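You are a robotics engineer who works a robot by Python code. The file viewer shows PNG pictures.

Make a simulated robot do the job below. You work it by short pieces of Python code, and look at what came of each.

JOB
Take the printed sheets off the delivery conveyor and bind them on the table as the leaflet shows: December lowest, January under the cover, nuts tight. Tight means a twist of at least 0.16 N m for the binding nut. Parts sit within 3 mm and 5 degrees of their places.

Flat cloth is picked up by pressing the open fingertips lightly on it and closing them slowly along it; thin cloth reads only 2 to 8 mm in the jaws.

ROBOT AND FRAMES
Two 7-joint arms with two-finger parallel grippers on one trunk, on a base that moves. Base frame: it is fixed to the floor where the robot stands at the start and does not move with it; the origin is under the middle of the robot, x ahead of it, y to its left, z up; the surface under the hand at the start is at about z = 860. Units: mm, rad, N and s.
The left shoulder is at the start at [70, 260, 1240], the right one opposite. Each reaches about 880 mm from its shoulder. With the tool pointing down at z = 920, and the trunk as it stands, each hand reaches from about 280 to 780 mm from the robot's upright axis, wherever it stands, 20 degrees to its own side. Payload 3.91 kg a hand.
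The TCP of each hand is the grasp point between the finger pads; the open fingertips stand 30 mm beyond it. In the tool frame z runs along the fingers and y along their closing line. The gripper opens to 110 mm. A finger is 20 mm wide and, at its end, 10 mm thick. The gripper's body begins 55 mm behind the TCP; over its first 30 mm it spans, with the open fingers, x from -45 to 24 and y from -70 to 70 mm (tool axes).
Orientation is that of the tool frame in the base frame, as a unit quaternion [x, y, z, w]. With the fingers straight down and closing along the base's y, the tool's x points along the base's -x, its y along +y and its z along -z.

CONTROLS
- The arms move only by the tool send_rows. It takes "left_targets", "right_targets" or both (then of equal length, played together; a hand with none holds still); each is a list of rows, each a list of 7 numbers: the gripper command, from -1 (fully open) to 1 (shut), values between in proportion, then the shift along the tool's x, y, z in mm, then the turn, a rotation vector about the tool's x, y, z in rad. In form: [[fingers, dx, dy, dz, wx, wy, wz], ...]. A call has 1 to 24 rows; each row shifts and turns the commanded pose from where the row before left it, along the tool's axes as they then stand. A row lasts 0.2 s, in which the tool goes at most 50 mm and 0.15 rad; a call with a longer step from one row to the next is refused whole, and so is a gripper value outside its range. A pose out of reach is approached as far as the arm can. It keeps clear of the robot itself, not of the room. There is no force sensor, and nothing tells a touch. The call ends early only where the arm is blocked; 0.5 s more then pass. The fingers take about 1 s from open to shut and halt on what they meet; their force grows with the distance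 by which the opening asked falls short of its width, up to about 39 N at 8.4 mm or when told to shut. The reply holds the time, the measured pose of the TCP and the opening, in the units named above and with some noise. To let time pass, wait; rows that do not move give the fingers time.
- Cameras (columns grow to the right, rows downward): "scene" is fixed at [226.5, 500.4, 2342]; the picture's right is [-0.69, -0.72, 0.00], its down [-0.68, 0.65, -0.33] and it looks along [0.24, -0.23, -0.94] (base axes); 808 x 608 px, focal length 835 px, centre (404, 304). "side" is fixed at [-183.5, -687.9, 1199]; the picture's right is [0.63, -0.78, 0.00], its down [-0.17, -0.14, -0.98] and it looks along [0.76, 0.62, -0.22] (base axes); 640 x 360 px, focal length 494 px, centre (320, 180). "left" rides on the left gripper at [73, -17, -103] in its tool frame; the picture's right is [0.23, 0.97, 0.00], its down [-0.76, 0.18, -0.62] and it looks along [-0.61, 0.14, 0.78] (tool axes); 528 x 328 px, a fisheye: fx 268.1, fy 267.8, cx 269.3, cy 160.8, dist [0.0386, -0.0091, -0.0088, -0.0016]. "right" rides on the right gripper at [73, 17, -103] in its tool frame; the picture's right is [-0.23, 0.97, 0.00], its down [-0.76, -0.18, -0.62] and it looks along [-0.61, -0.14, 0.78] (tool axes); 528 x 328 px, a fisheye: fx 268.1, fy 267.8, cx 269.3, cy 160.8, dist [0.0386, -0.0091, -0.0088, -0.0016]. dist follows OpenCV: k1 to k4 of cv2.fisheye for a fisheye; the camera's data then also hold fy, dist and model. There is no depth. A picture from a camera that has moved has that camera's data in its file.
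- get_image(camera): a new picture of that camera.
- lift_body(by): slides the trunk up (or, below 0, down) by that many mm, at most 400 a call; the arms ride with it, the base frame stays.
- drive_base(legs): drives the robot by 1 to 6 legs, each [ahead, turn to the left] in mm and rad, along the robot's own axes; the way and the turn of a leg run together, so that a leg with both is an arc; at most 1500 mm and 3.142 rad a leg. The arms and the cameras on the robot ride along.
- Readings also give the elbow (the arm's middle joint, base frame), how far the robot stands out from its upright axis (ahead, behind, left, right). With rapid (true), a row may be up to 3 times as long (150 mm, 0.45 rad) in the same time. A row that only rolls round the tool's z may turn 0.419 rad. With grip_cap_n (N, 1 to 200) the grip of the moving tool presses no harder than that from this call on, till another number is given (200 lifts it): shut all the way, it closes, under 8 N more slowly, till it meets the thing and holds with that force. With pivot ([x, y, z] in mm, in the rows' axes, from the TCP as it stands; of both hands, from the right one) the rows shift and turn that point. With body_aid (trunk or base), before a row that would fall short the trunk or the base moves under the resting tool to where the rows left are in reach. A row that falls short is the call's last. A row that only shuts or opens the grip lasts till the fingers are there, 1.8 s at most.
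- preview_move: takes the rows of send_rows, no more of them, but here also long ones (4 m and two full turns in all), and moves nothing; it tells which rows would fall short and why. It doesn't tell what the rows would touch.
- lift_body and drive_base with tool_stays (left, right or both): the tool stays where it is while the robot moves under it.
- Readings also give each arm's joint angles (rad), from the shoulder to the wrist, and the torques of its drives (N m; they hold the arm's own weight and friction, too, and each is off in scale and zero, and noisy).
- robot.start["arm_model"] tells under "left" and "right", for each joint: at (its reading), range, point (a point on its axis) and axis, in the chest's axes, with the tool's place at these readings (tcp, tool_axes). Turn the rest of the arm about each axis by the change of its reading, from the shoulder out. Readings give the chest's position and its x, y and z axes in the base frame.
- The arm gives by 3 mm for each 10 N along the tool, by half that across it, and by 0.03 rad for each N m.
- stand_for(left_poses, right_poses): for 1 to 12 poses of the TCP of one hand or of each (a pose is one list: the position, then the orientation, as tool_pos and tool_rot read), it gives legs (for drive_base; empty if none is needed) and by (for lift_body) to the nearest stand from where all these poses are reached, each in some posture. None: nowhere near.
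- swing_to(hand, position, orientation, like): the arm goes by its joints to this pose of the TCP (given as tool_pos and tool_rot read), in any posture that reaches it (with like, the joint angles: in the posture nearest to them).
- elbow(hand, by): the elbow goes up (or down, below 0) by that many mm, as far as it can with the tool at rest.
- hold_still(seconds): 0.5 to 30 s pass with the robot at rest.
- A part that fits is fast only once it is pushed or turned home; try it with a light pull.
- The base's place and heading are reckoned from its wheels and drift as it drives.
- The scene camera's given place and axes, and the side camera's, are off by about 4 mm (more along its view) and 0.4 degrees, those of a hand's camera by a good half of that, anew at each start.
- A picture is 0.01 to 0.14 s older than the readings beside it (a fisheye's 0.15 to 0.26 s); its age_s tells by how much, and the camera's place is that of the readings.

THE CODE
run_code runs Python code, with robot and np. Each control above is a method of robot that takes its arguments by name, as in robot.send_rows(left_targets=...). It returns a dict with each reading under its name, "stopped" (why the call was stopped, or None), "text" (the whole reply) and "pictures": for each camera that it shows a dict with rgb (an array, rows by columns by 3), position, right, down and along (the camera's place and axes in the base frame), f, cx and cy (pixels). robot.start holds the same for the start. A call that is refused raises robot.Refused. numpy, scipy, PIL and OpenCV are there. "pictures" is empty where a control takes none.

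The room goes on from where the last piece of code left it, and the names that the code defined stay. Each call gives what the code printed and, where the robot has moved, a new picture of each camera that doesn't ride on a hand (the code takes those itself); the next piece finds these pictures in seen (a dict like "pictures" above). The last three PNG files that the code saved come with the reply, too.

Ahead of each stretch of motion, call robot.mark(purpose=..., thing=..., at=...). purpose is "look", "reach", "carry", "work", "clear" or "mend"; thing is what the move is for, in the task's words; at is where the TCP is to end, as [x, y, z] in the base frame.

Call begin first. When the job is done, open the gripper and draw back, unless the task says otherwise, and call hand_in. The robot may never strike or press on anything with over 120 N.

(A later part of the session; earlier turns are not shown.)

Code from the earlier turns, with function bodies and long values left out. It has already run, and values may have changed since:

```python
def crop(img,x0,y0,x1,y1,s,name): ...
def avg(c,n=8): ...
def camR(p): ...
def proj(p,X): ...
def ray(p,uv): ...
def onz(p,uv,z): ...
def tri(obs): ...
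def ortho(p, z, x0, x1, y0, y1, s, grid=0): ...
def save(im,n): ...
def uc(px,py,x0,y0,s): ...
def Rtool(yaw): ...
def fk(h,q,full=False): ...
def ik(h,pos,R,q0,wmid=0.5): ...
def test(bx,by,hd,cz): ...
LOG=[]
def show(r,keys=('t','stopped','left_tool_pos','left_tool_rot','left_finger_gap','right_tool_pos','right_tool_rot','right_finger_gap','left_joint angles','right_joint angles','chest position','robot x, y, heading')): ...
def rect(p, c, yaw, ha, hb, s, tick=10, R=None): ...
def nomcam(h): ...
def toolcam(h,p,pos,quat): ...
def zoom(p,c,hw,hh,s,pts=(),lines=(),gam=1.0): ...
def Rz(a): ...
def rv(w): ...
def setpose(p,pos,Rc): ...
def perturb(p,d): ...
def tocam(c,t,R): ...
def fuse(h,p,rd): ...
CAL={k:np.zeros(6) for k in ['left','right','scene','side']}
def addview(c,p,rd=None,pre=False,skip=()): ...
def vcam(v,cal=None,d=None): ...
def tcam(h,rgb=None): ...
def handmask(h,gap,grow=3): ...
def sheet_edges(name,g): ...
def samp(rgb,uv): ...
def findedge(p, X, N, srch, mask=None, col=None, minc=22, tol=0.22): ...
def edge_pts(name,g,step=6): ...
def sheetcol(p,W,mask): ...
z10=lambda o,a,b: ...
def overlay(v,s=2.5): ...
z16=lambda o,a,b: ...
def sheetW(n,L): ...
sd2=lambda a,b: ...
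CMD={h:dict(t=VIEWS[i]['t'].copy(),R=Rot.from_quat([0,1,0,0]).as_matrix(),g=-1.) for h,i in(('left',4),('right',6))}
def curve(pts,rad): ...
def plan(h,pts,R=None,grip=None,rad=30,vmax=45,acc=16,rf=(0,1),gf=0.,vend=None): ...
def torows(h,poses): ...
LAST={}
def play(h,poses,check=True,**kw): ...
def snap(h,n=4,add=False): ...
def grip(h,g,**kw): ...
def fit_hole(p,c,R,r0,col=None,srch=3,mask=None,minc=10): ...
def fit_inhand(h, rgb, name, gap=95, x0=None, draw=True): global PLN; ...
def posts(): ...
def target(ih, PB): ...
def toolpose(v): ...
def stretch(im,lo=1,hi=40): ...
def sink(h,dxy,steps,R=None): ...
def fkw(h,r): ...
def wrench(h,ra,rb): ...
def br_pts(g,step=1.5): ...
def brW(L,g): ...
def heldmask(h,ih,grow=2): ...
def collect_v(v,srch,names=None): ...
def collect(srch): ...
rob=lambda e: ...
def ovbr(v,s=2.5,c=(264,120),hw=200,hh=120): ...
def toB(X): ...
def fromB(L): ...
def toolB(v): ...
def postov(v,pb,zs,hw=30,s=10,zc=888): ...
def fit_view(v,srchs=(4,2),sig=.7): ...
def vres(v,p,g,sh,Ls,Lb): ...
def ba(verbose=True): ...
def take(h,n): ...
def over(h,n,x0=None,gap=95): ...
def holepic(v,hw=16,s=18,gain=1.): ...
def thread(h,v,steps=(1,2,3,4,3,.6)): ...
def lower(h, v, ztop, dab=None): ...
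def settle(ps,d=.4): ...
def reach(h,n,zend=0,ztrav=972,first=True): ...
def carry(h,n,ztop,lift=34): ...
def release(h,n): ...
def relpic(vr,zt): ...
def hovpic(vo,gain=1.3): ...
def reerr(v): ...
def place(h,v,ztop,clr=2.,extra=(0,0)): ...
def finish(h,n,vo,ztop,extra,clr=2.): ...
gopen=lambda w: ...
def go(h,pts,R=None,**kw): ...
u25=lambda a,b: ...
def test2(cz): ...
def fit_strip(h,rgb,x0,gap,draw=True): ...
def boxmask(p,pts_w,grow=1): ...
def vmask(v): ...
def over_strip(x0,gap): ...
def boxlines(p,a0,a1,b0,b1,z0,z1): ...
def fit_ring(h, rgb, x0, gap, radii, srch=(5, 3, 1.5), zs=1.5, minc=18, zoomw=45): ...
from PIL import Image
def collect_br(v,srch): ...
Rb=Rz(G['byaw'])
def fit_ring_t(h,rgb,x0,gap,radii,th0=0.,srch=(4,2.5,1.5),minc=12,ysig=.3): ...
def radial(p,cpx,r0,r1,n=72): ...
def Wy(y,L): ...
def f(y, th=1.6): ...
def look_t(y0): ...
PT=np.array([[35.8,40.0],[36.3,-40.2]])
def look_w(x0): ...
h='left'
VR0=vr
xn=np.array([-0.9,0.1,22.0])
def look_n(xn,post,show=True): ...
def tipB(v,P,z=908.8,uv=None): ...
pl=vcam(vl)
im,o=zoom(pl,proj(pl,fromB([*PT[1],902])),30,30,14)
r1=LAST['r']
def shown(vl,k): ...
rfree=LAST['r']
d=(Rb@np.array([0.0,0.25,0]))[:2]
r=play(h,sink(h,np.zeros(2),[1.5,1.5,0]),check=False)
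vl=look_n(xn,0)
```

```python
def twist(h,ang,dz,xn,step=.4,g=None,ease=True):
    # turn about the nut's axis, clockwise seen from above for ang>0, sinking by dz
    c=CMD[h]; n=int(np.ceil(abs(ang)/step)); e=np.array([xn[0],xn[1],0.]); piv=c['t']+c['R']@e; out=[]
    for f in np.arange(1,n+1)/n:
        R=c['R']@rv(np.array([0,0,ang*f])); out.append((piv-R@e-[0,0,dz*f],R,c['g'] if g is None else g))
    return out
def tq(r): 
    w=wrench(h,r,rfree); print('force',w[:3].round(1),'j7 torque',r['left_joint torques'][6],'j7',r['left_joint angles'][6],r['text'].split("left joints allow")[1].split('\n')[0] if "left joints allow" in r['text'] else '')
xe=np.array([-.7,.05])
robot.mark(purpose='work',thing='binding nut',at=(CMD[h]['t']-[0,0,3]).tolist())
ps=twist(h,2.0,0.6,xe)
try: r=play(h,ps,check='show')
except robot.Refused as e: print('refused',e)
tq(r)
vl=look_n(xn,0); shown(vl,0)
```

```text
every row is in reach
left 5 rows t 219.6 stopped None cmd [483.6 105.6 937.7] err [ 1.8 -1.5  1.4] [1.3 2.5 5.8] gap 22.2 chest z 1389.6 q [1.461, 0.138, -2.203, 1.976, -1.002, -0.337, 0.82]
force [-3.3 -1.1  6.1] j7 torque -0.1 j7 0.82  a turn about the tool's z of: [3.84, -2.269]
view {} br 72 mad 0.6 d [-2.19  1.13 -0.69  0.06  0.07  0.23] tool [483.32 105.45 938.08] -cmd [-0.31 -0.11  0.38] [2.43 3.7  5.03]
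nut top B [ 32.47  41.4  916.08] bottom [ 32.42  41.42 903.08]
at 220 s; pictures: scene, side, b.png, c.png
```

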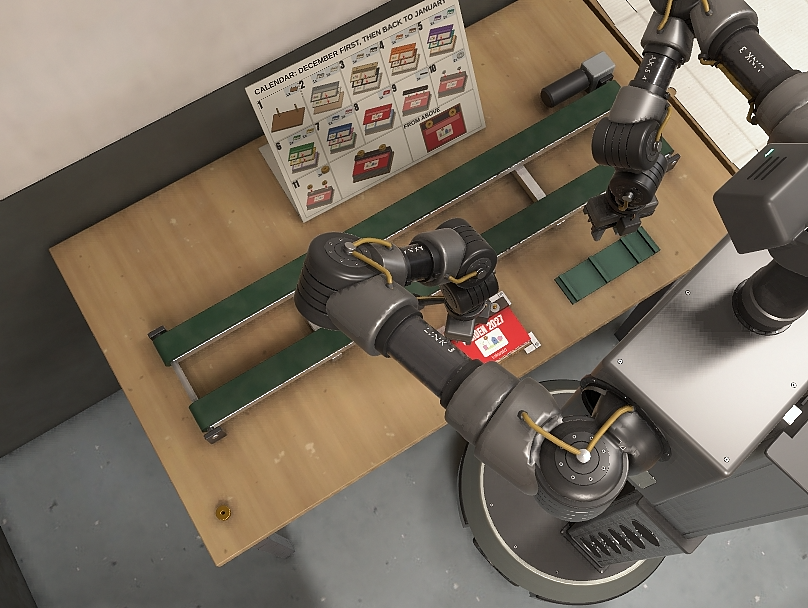

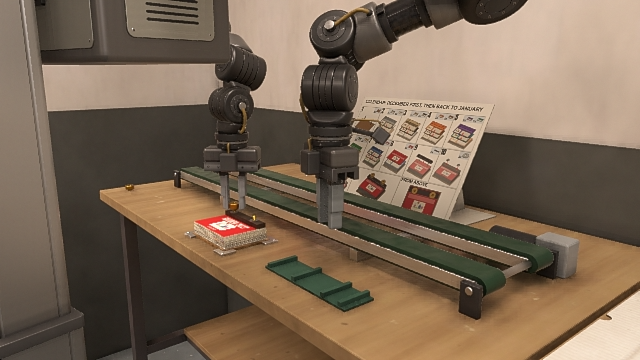

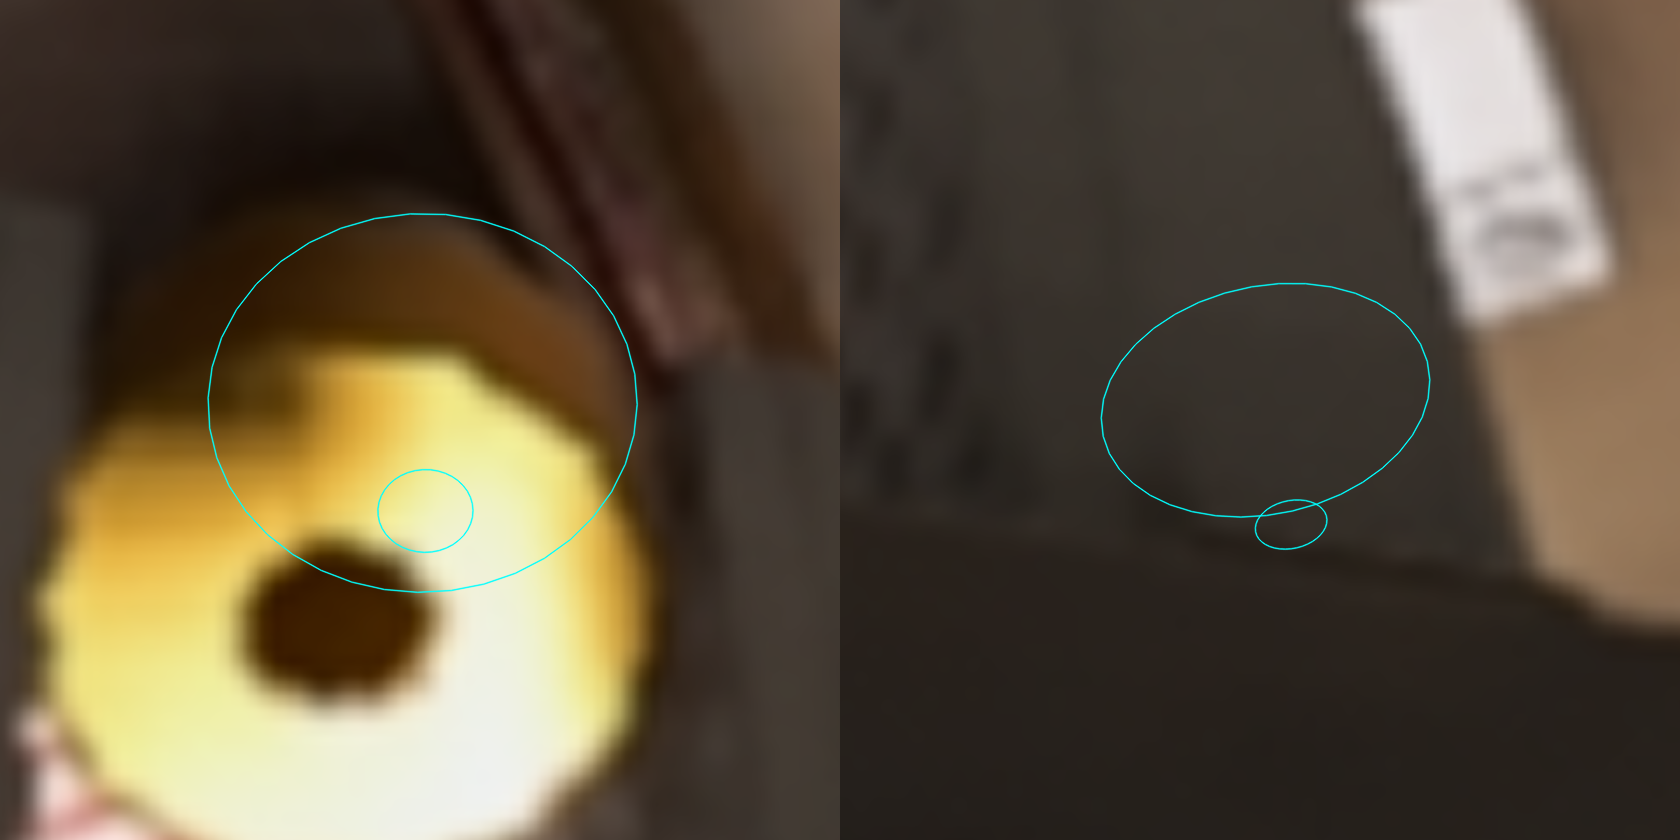

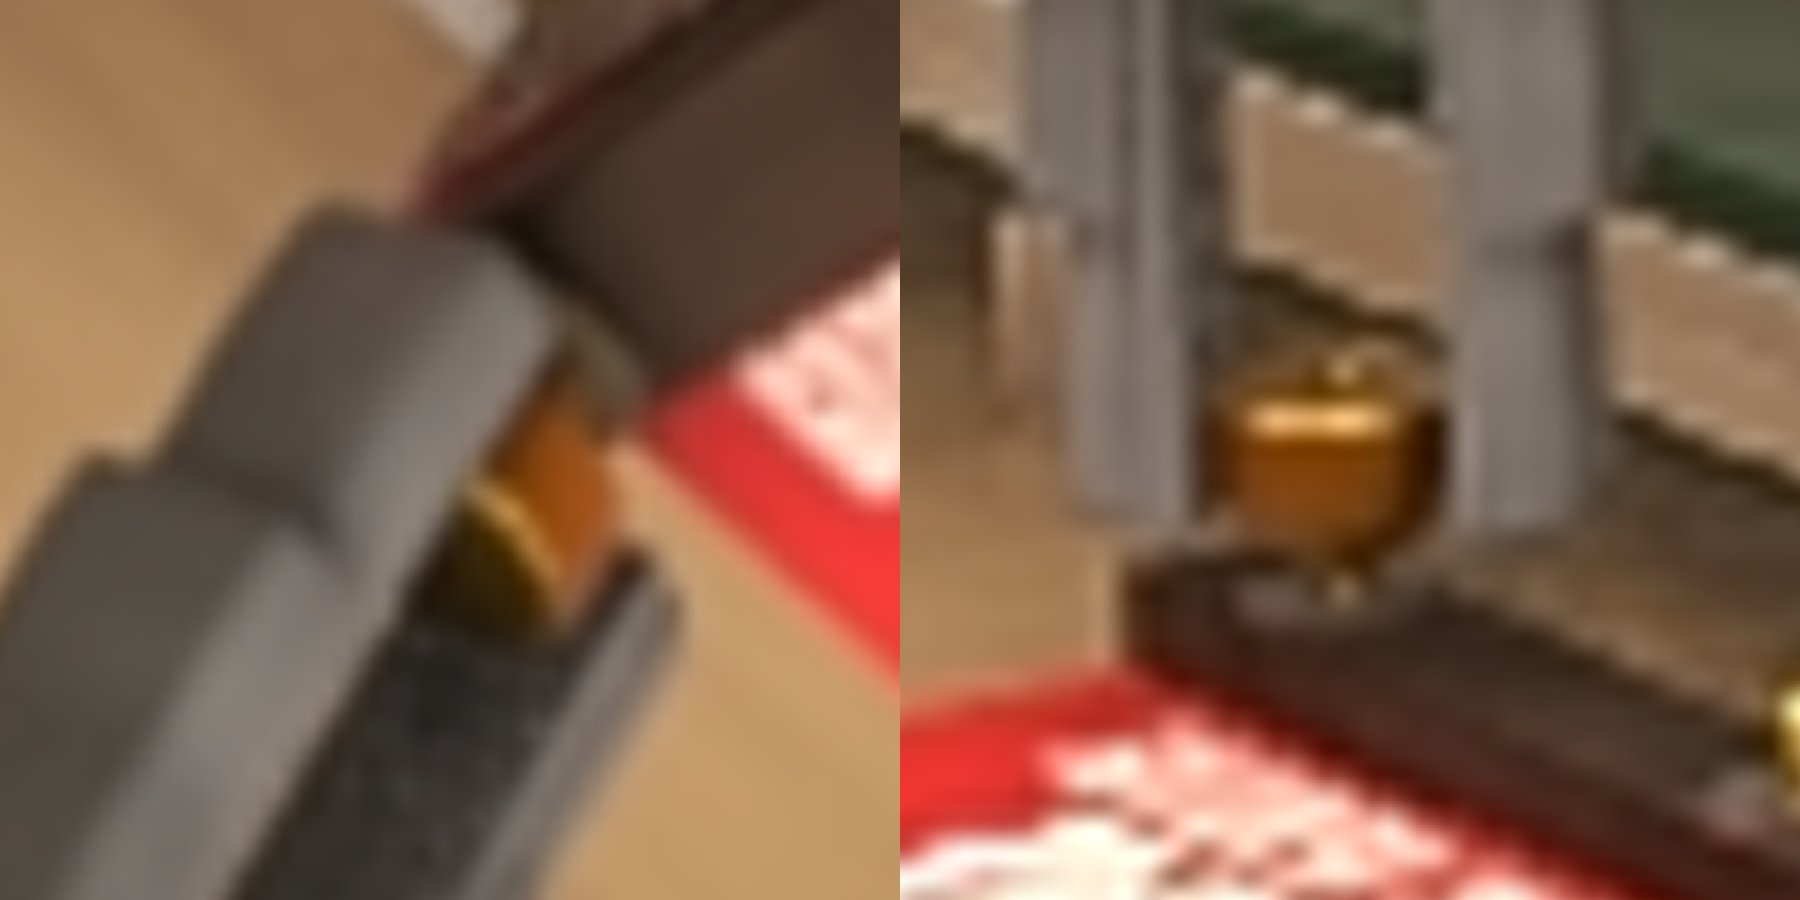

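```python
r=play(h,twist(h,3.55,0.9,xe),check='show'); tq(r)
def shown2(k):
    vl=snap('left',6); p=tcam('left',vl['rgb'])
    a=zoom(p,proj(p,xn),56.25,56.25,8)[0]
    vr=snap('right',10); pr_=vcam(vr); sd=perturb(avg('side',12),CAL['side'])
    save(np.hstack([zoom(pr_,proj(vcam(VR0),fromB([*PT[k],912])),25,25,18)[0],zoom(sd,proj(sd,fromB([*PT[k],912])),18.75,18.75,24)[0]]),'c.png')
    Image.fromarray(np.clip(vl['rgb'],0,255).astype(np.uint8)).resize((1056,656),Image.BICUBIC).save('l.png')
    return vl
vl=shown2(0)
```

```text
every row is in reach
left 9 rows t 221.8 stopped None cmd [482.4 104.9 936.8] err [ 4.5 -1.7  1. ] [-1.4 -6.2  4.6] gap 22.2 chest z 1388.6 q [1.491, 0.117, -2.251, 1.984, -0.951, -0.342, -2.712]
force [ 2.2 -1.5  7.2] j7 torque -0.06 j7 -2.712  a turn about the tool's z of: [0.349, -5.76]
at 222 s; pictures: scene, side, c.png, l.png
```

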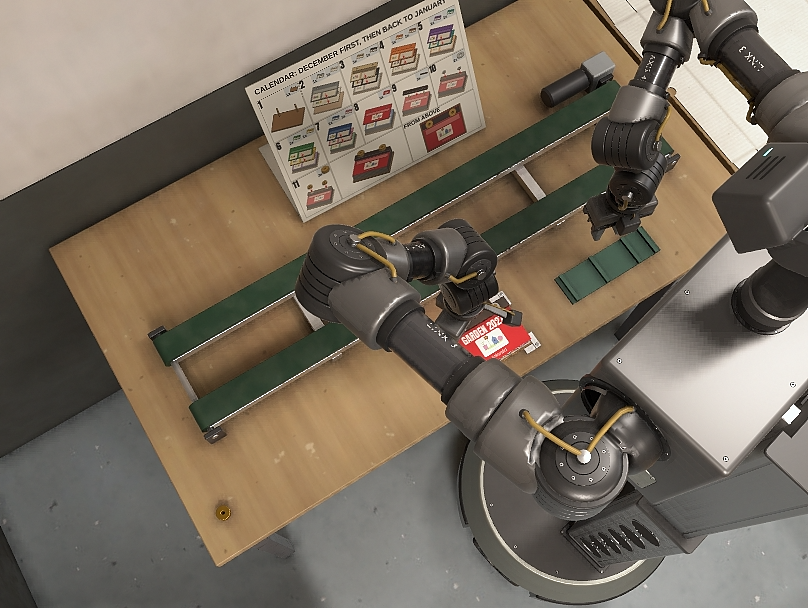

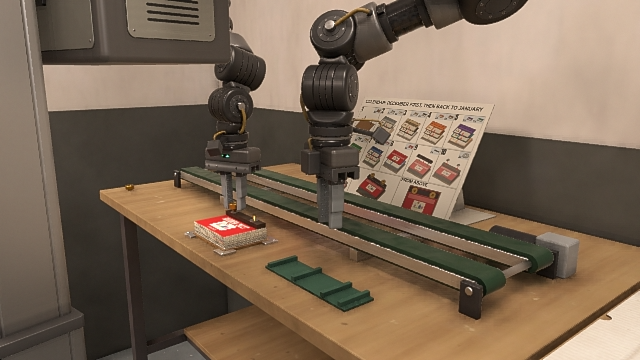

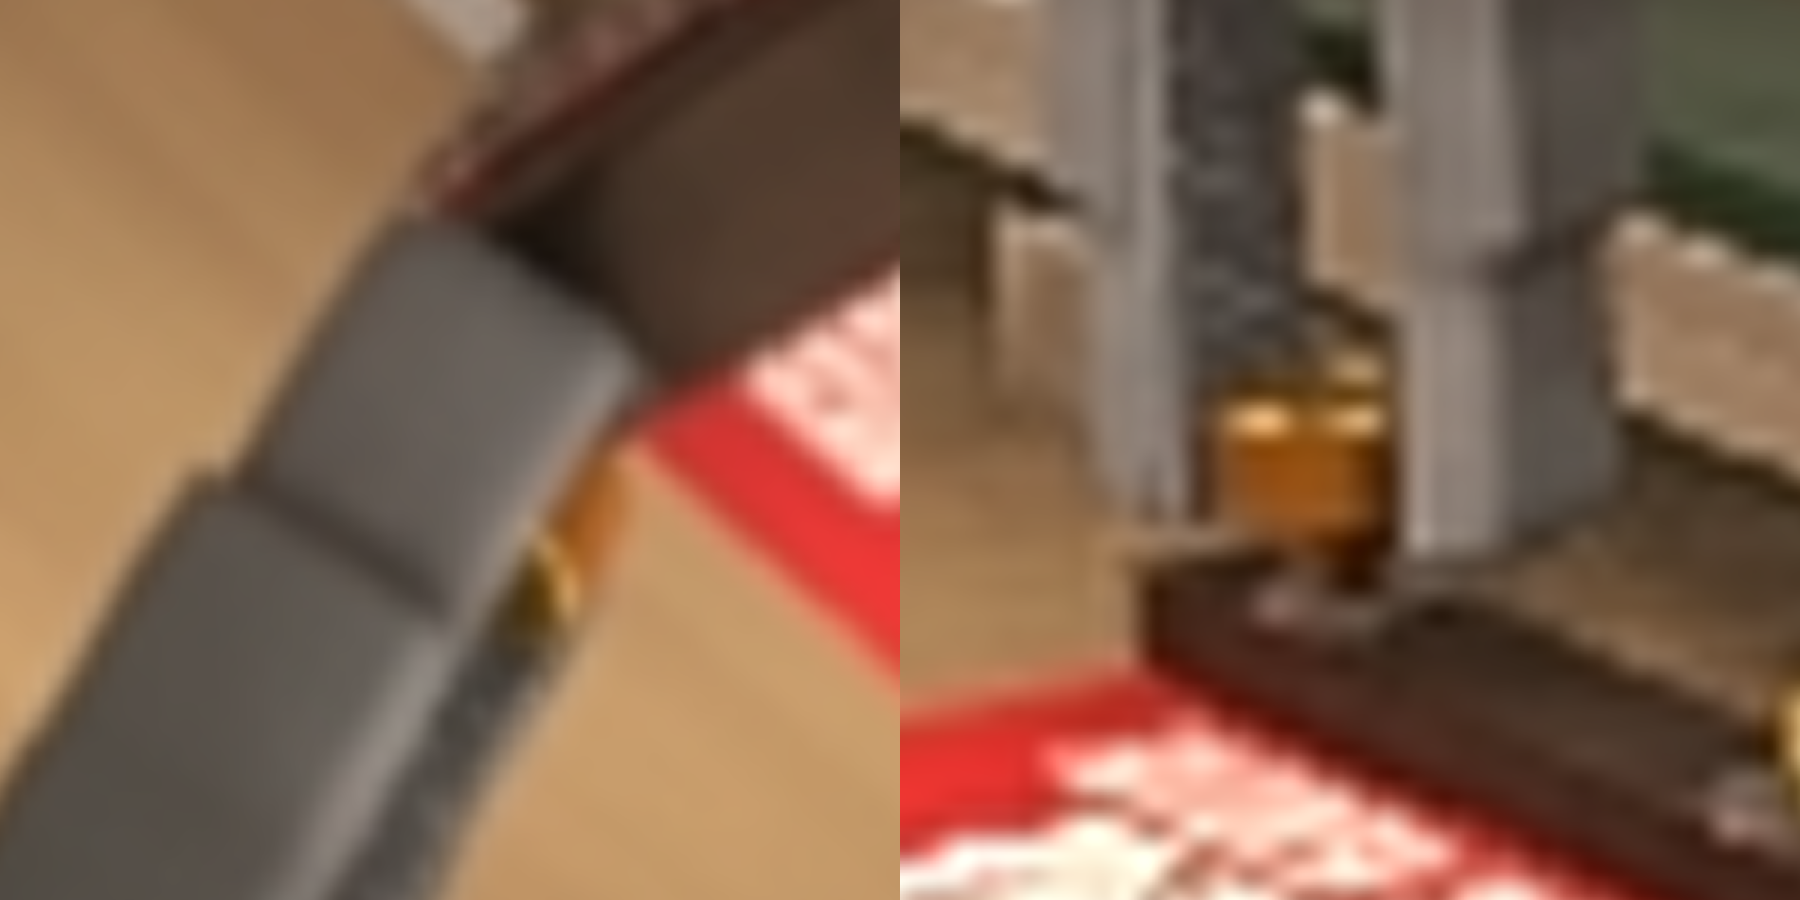

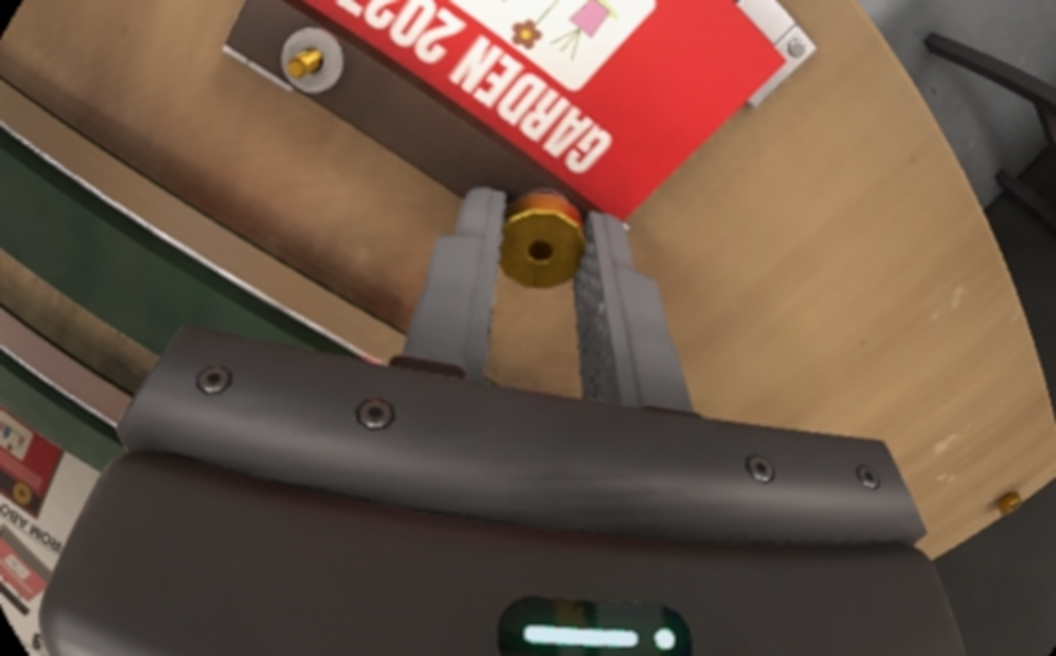

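```python
for rr in LOG[-5:]: print(rr['t'],fkw('left',rr)[0].round(2),rr['left_tool_pos'])
def rewind(h,ang,t_end,gap=34,cap=25):
    c=CMD[h]; g=gopen(gap); n=int(np.ceil(ang/.415)); t0=c['t'].copy(); R0=c['R'].copy()
    ps=[(t0,R0,g)]
    for i,f in enumerate(np.arange(1,n+1)/n):
        ps.append((t0+(t_end-t0)*min(1,f*2.5),R0@rv(np.array([0,0,-ang*f])),g))
    return play(h,ps,check='show',grip_cap_n=200)
robot.mark(purpose='work',thing='binding nut',at=[483.7,105.3,937.8])
r=rewind(h,10*np.pi/6,np.array([483.7,105.3,937.9])); tq(r)
ropen=r
vl=snap('left',8); p=tcam(h,vl['rgb'])
x_=fit_ring(h,vl['rgb'],[-1.5,0,21.5],vl['gap'],[(12.3,-1),(3.0,1)],zs=1.0,srch=(4,2.5,1.5),minc=12); save(LAST['im'],'a.png')
vl=shown2(0)
```

```text
216.5 [485.   103.78 946.38] [484.7, 104.1, 946.0]
217.4 [485.22 103.42 940.97] [485.0, 104.2, 941.0]
218.1 [485.63 103.24 939.37] [486.8, 103.6, 938.9]
219.6 [485.   104.21 938.75] [485.4, 104.1, 939.1]
221.8 [487.03 104.09 938.35] [486.9, 103.2, 937.8]
every row is in reach
left 14 rows t 225.6 stopped None cmd [483.7 105.3 937.9] err [ 3.9 -1.1  0.5] [2.6 1.  7.1] gap 34.3 chest z 1389.2 q [1.304, 0.227, -1.962, 1.948, -1.241, -0.407, 2.443]
force [ 0.7 -1.7 -0.9] j7 torque -0.07 j7 2.443  a turn about the tool's z of: [5.585, -0.524]
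ring [-2.08 -0.81 20.99] n 95 edge {0: 0.05, 1: -0.1}
at 226 s; pictures: scene, side, a.png, c.png, l.png
```

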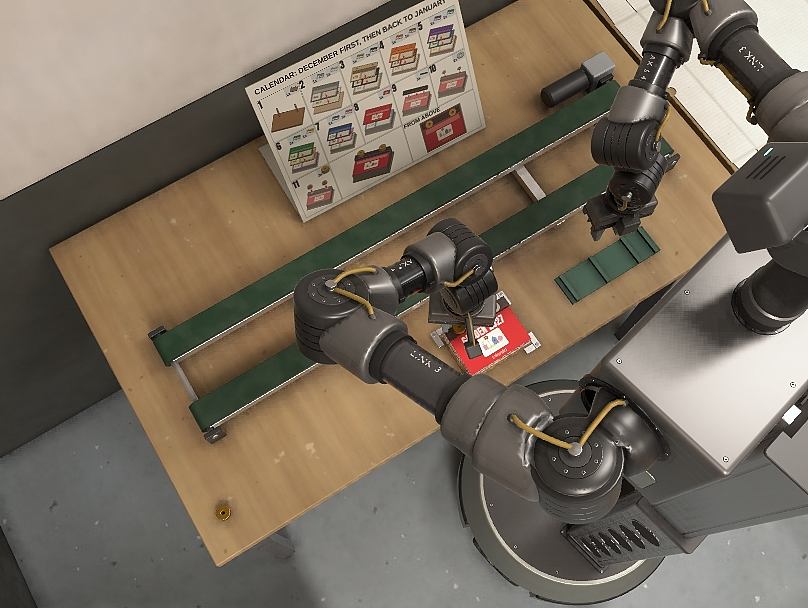

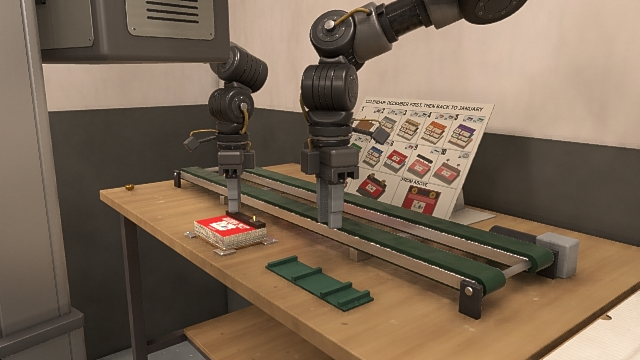

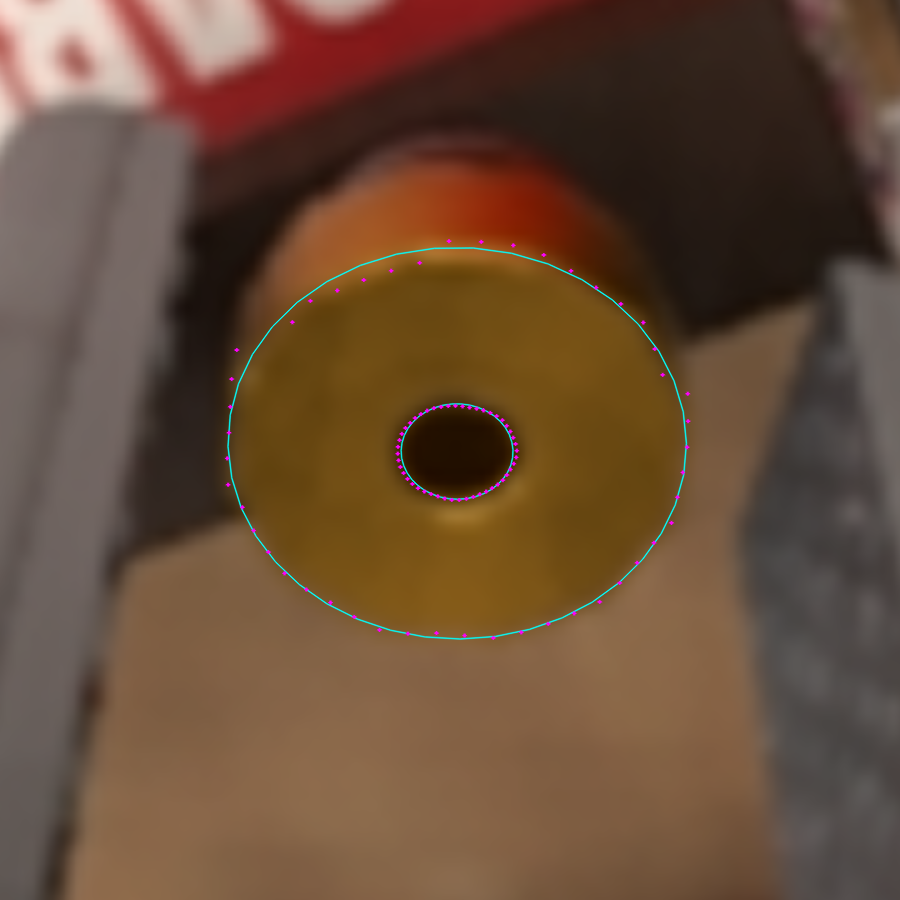

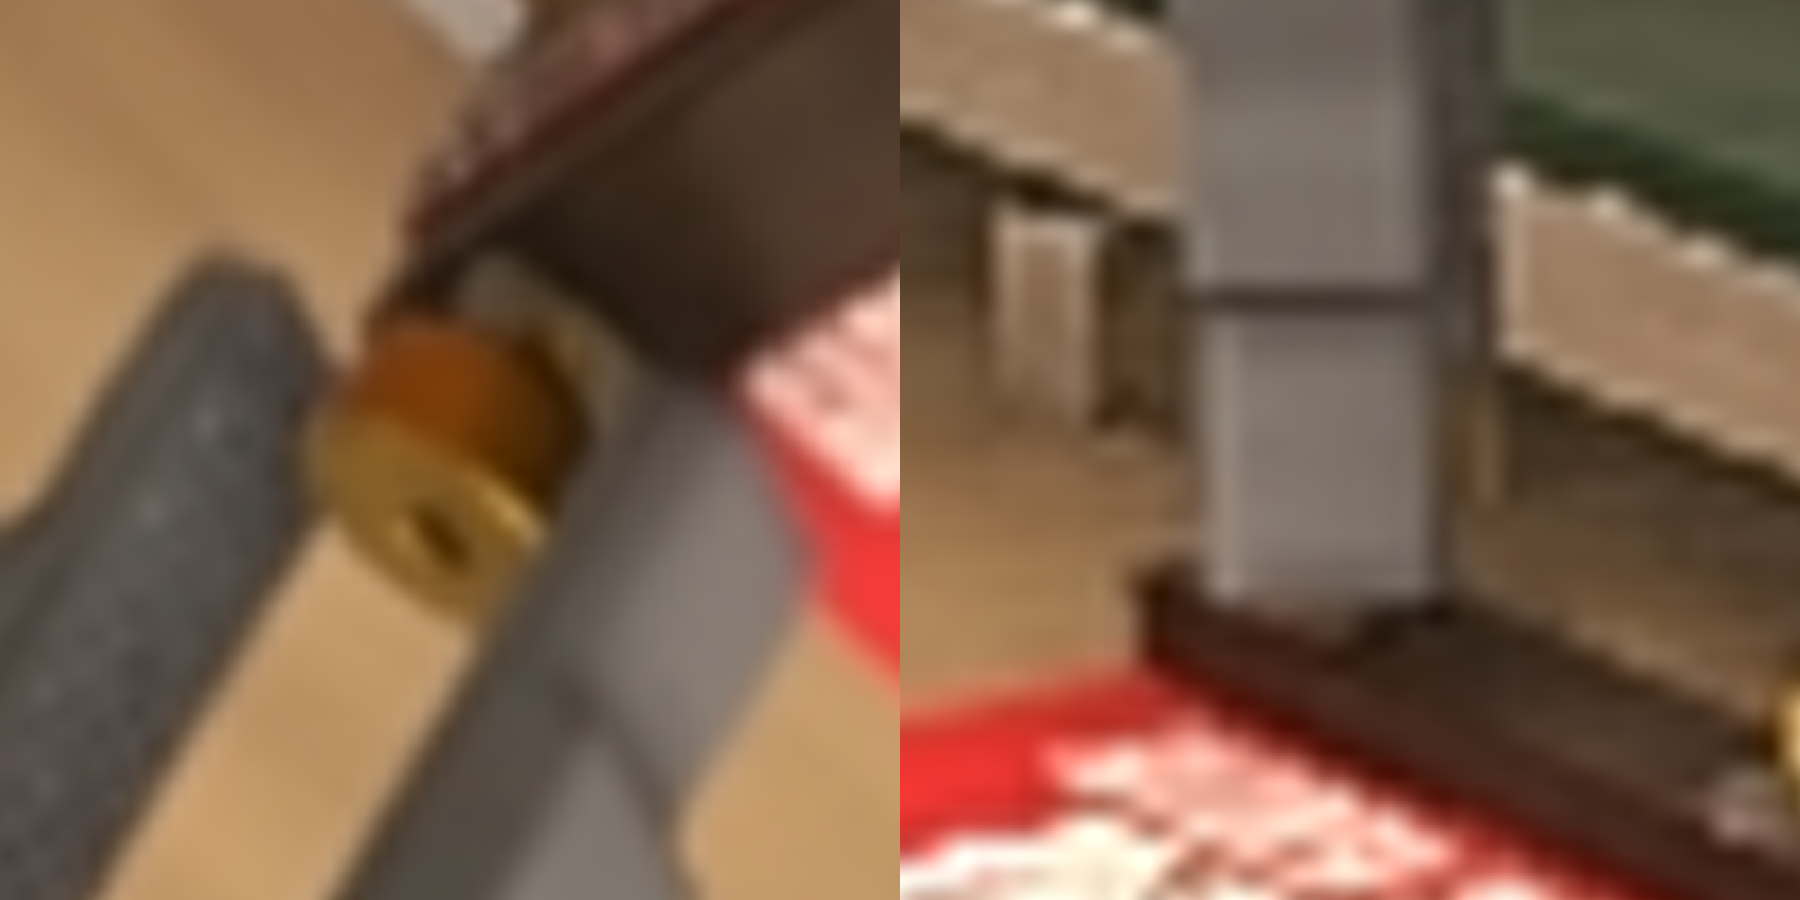

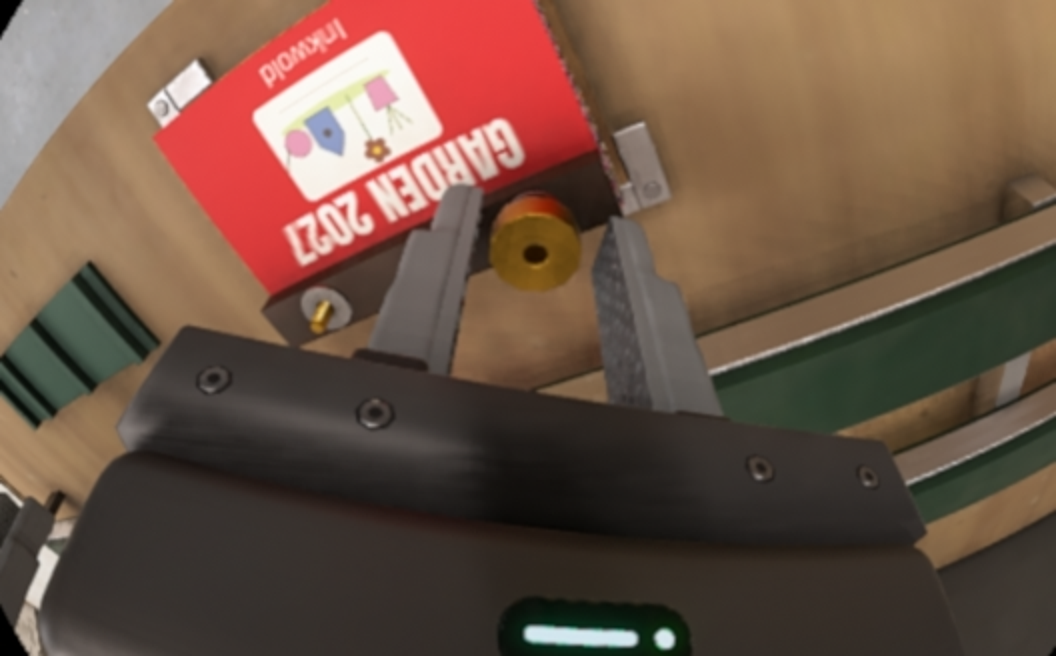

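```python
NV=[snap('right',10)]
c=CMD[h]
t1=c['t']+c['R']@np.array([-.5,-.8,0.])
r=play(h,[(t1,c['R'],1.0)],check=False,grip_cap_n=22); tq(r)
r=play(h,twist(h,2.8,1.0,[0,0]),check='show'); tq(r); print(fkw('left',r)[0])
if abs(r['left_joint torques'][6])<0.16:
    r=play(h,twist(h,2.45,0.4,[0,0]),check='show'); tq(r); print(fkw('left',r)[0])
vl=shown2(0)
```

```text
left 1 rows t 226.7 stopped None cmd [483.4 104.4 937.9] err [ 1.7  0.  -0.7] [0.8 1.8 3.5] gap 23.7 chest z 1389.2 q [1.302, 0.225, -1.962, 1.948, -1.241, -0.407, 2.438]
force [ 0.3 -0.6 -1.3] j7 torque 0.02 j7 2.438  a turn about the tool's z of: [5.585, -0.524]
every row is in reach
left 7 rows t 228.6 stopped None cmd [483.4 104.4 936.9] err [2.7 0.4 0.6] [ 3.4 -2.9  2.5] gap 23.7 chest z 1389.5 q [1.47, 0.131, -2.22, 1.977, -0.984, -0.342, -0.291]
force [ 0.3 -0.7 -0.5] j7 torque 0.05 j7 -0.291  a turn about the tool's z of: [2.793, -3.316]
[486.33 104.15 938.21]
every row is in reach
left 7 rows t 230.4 stopped None cmd [483.4 104.4 936.5] err [ 3.7 -1.9 -0.7] [ 0.2 -2.   0.5] gap 23.7 chest z 1389.6 q [1.475, 0.122, -2.232, 1.976, -0.972, -0.342, -2.74]
force [1.  0.7 0.3] j7 torque 0.01 j7 -2.74  a turn about the tool's z of: [0.349, -5.76]
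[486.08 103.01 937.55]
at 230 s; pictures: scene, side, c.png, l.png
```

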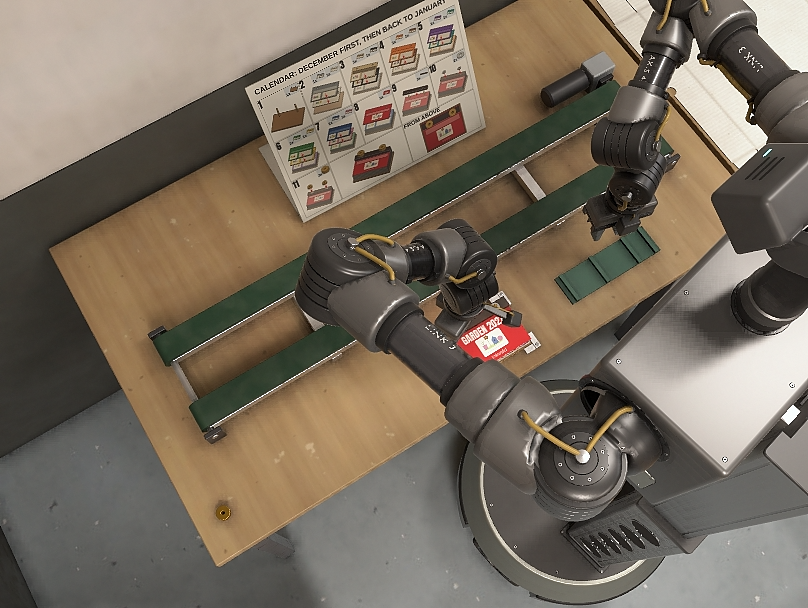

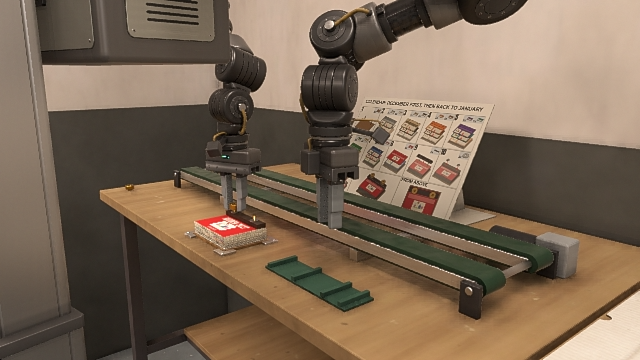

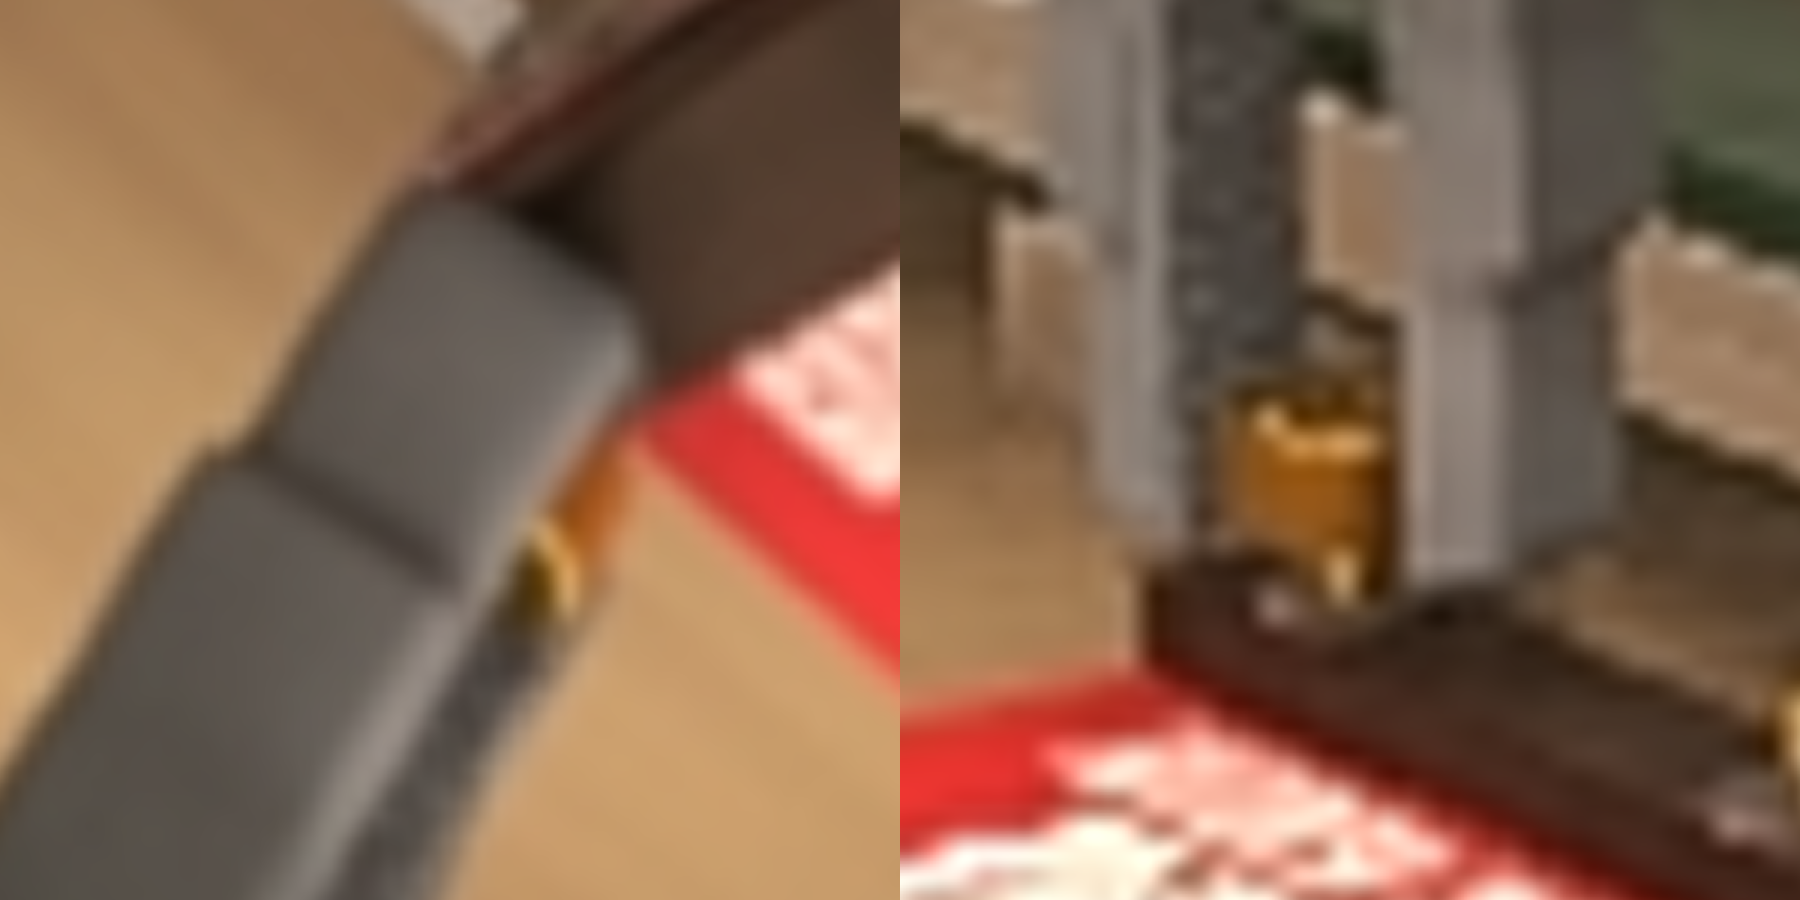

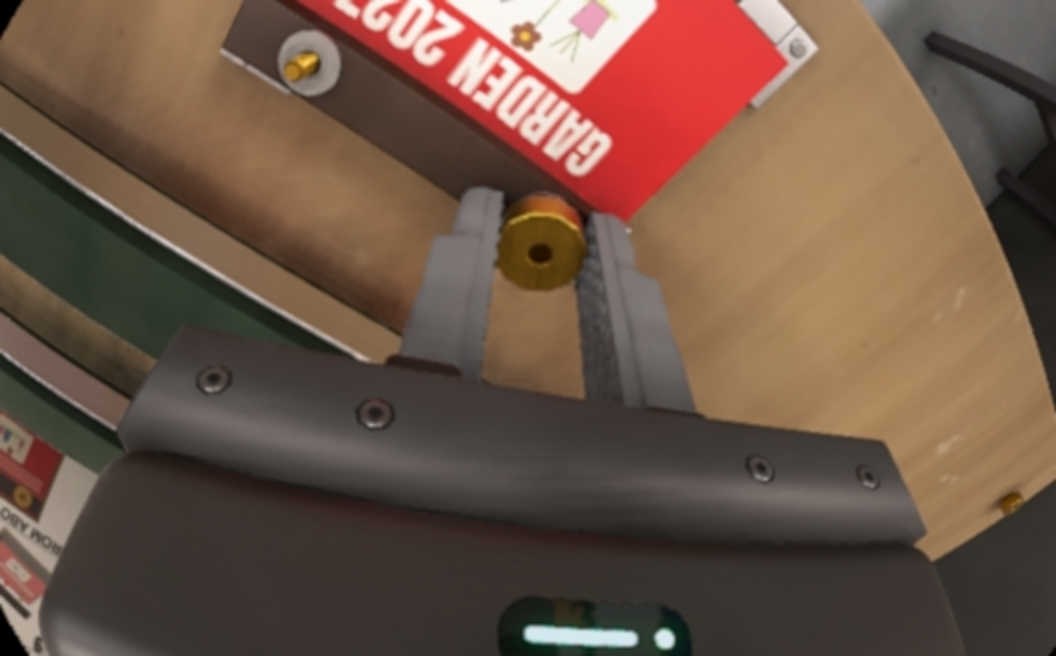

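```python
r=rewind(h,10*np.pi/6,CMD[h]['t']+[0,0,.2]); tq(r)
NV.append(snap('right',10))
vl=snap('left',8)
x_=fit_ring(h,vl['rgb'],[-1.5,0,21.],vl['gap'],[(12.3,-1),(3.0,1)],zs=1.0,srch=(4,2.5,1.5),minc=12)
cc=proj(vcam(VR0),fromB([*PT[0],912]))
save(np.hstack([zoom(vcam(q),cc,20,20,20)[0] for q in NV]),'a.png')
c=CMD[h]
t1=c['t']+c['R']@np.array([np.clip((x_[0]+1.3)*.6,-1,1),np.clip((x_[1]-.2)*.8,-1,1),0.])
r=play(h,[(t1,c['R'],1.0)],check=False,grip_cap_n=22); tq(r)
for a_ in (1.65,1.2,1.2,1.2):
    r=play(h,twist(h,a_,a_*.22,[0,0],step=.415),check=False); tq(r); print(fkw('left',r)[0])
    if abs(r['left_joint torques'][6])>0.14: break
vl=shown2(0)
```

```text
every row is in reach
left 14 rows t 233.9 stopped None cmd [483.4 104.4 936.7] err [ 2.3 -0.4 -0.6] [ 0.2 -4.5 10.4] gap 33.7 chest z 1390.2 q [1.321, 0.213, -1.995, 1.953, -1.213, -0.405, 2.442]
force [ 1.  -1.9 -1.3] j7 torque 0.01 j7 2.442  a turn about the tool's z of: [5.585, -0.524]
ring [-1.27  0.04 20.11] n 96 edge {0: 0.12, 1: -0.09}
left 1 rows t 234.8 stopped None cmd [483.3 104.3 936.7] err [ 2.  -0.1 -0.3] [-2.6 -1.   4.1] gap 24.0 chest z 1390.0 q [1.321, 0.216, -1.991, 1.953, -1.213, -0.401, 2.435]
force [ 0.1 -1.2 -0.3] j7 torque -0.04 j7 2.435  a turn about the tool's z of: [5.585, -0.524]
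left 4 rows t 236.1 stopped None cmd [483.3 104.3 936.3] err [ 2.4 -0.7  0.2] [-0.6  1.9  2.2] gap 24.0 chest z 1387.0 q [1.431, 0.159, -2.154, 1.97, -1.052, -0.351, 0.827]
force [-1.5  0.2  4.4] j7 torque -0.11 j7 0.827  a turn about the tool's z of: [3.84, -2.269]
[486.23 103.78 936.04]
left 3 rows t 237.2 stopped None cmd [483.3 104.3 936.1] err [ 2.4 -0.5  0.2] [0.  0.  0.6] gap 23.9 chest z 1392.8 q [1.457, 0.126, -2.225, 1.96, -0.979, -0.342, -0.37]
force [-1.5 -0.3  4.2] j7 torque -0.07 j7 -0.37  a turn about the tool's z of: [2.618, -3.491]
[485.46 103.31 935.49]
left 3 rows t 238.3 stopped None cmd [483.3 104.3 935.8] err [ 2.7 -0.3  0.3] [-3.1 -2.5  6. ] gap 23.9 chest z 1389.5 q [1.461, 0.131, -2.217, 1.969, -0.986, -0.346, -1.559]
force [0.2 0.9 4.6] j7 torque -0.03 j7 -1.559  a turn about the tool's z of: [1.571, -4.538]
[486.39 103.24 935.52]
left 3 rows t 239.4 stopped None cmd [483.3 104.3 935.5] err [ 2.7 -1.3  0.1] [ 0.5 -6.   2.4] gap 23.9 chest z 1389.1 q [1.487, 0.11, -2.26, 1.976, -0.942, -0.342, -2.745]
force [1.4 0.4 3.6] j7 torque -0.05 j7 -2.745  a turn about the tool's z of: [0.349, -5.76]
[486.15 103.26 935.47]
at 239 s; pictures: scene, side, a.png, c.png, l.png
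```

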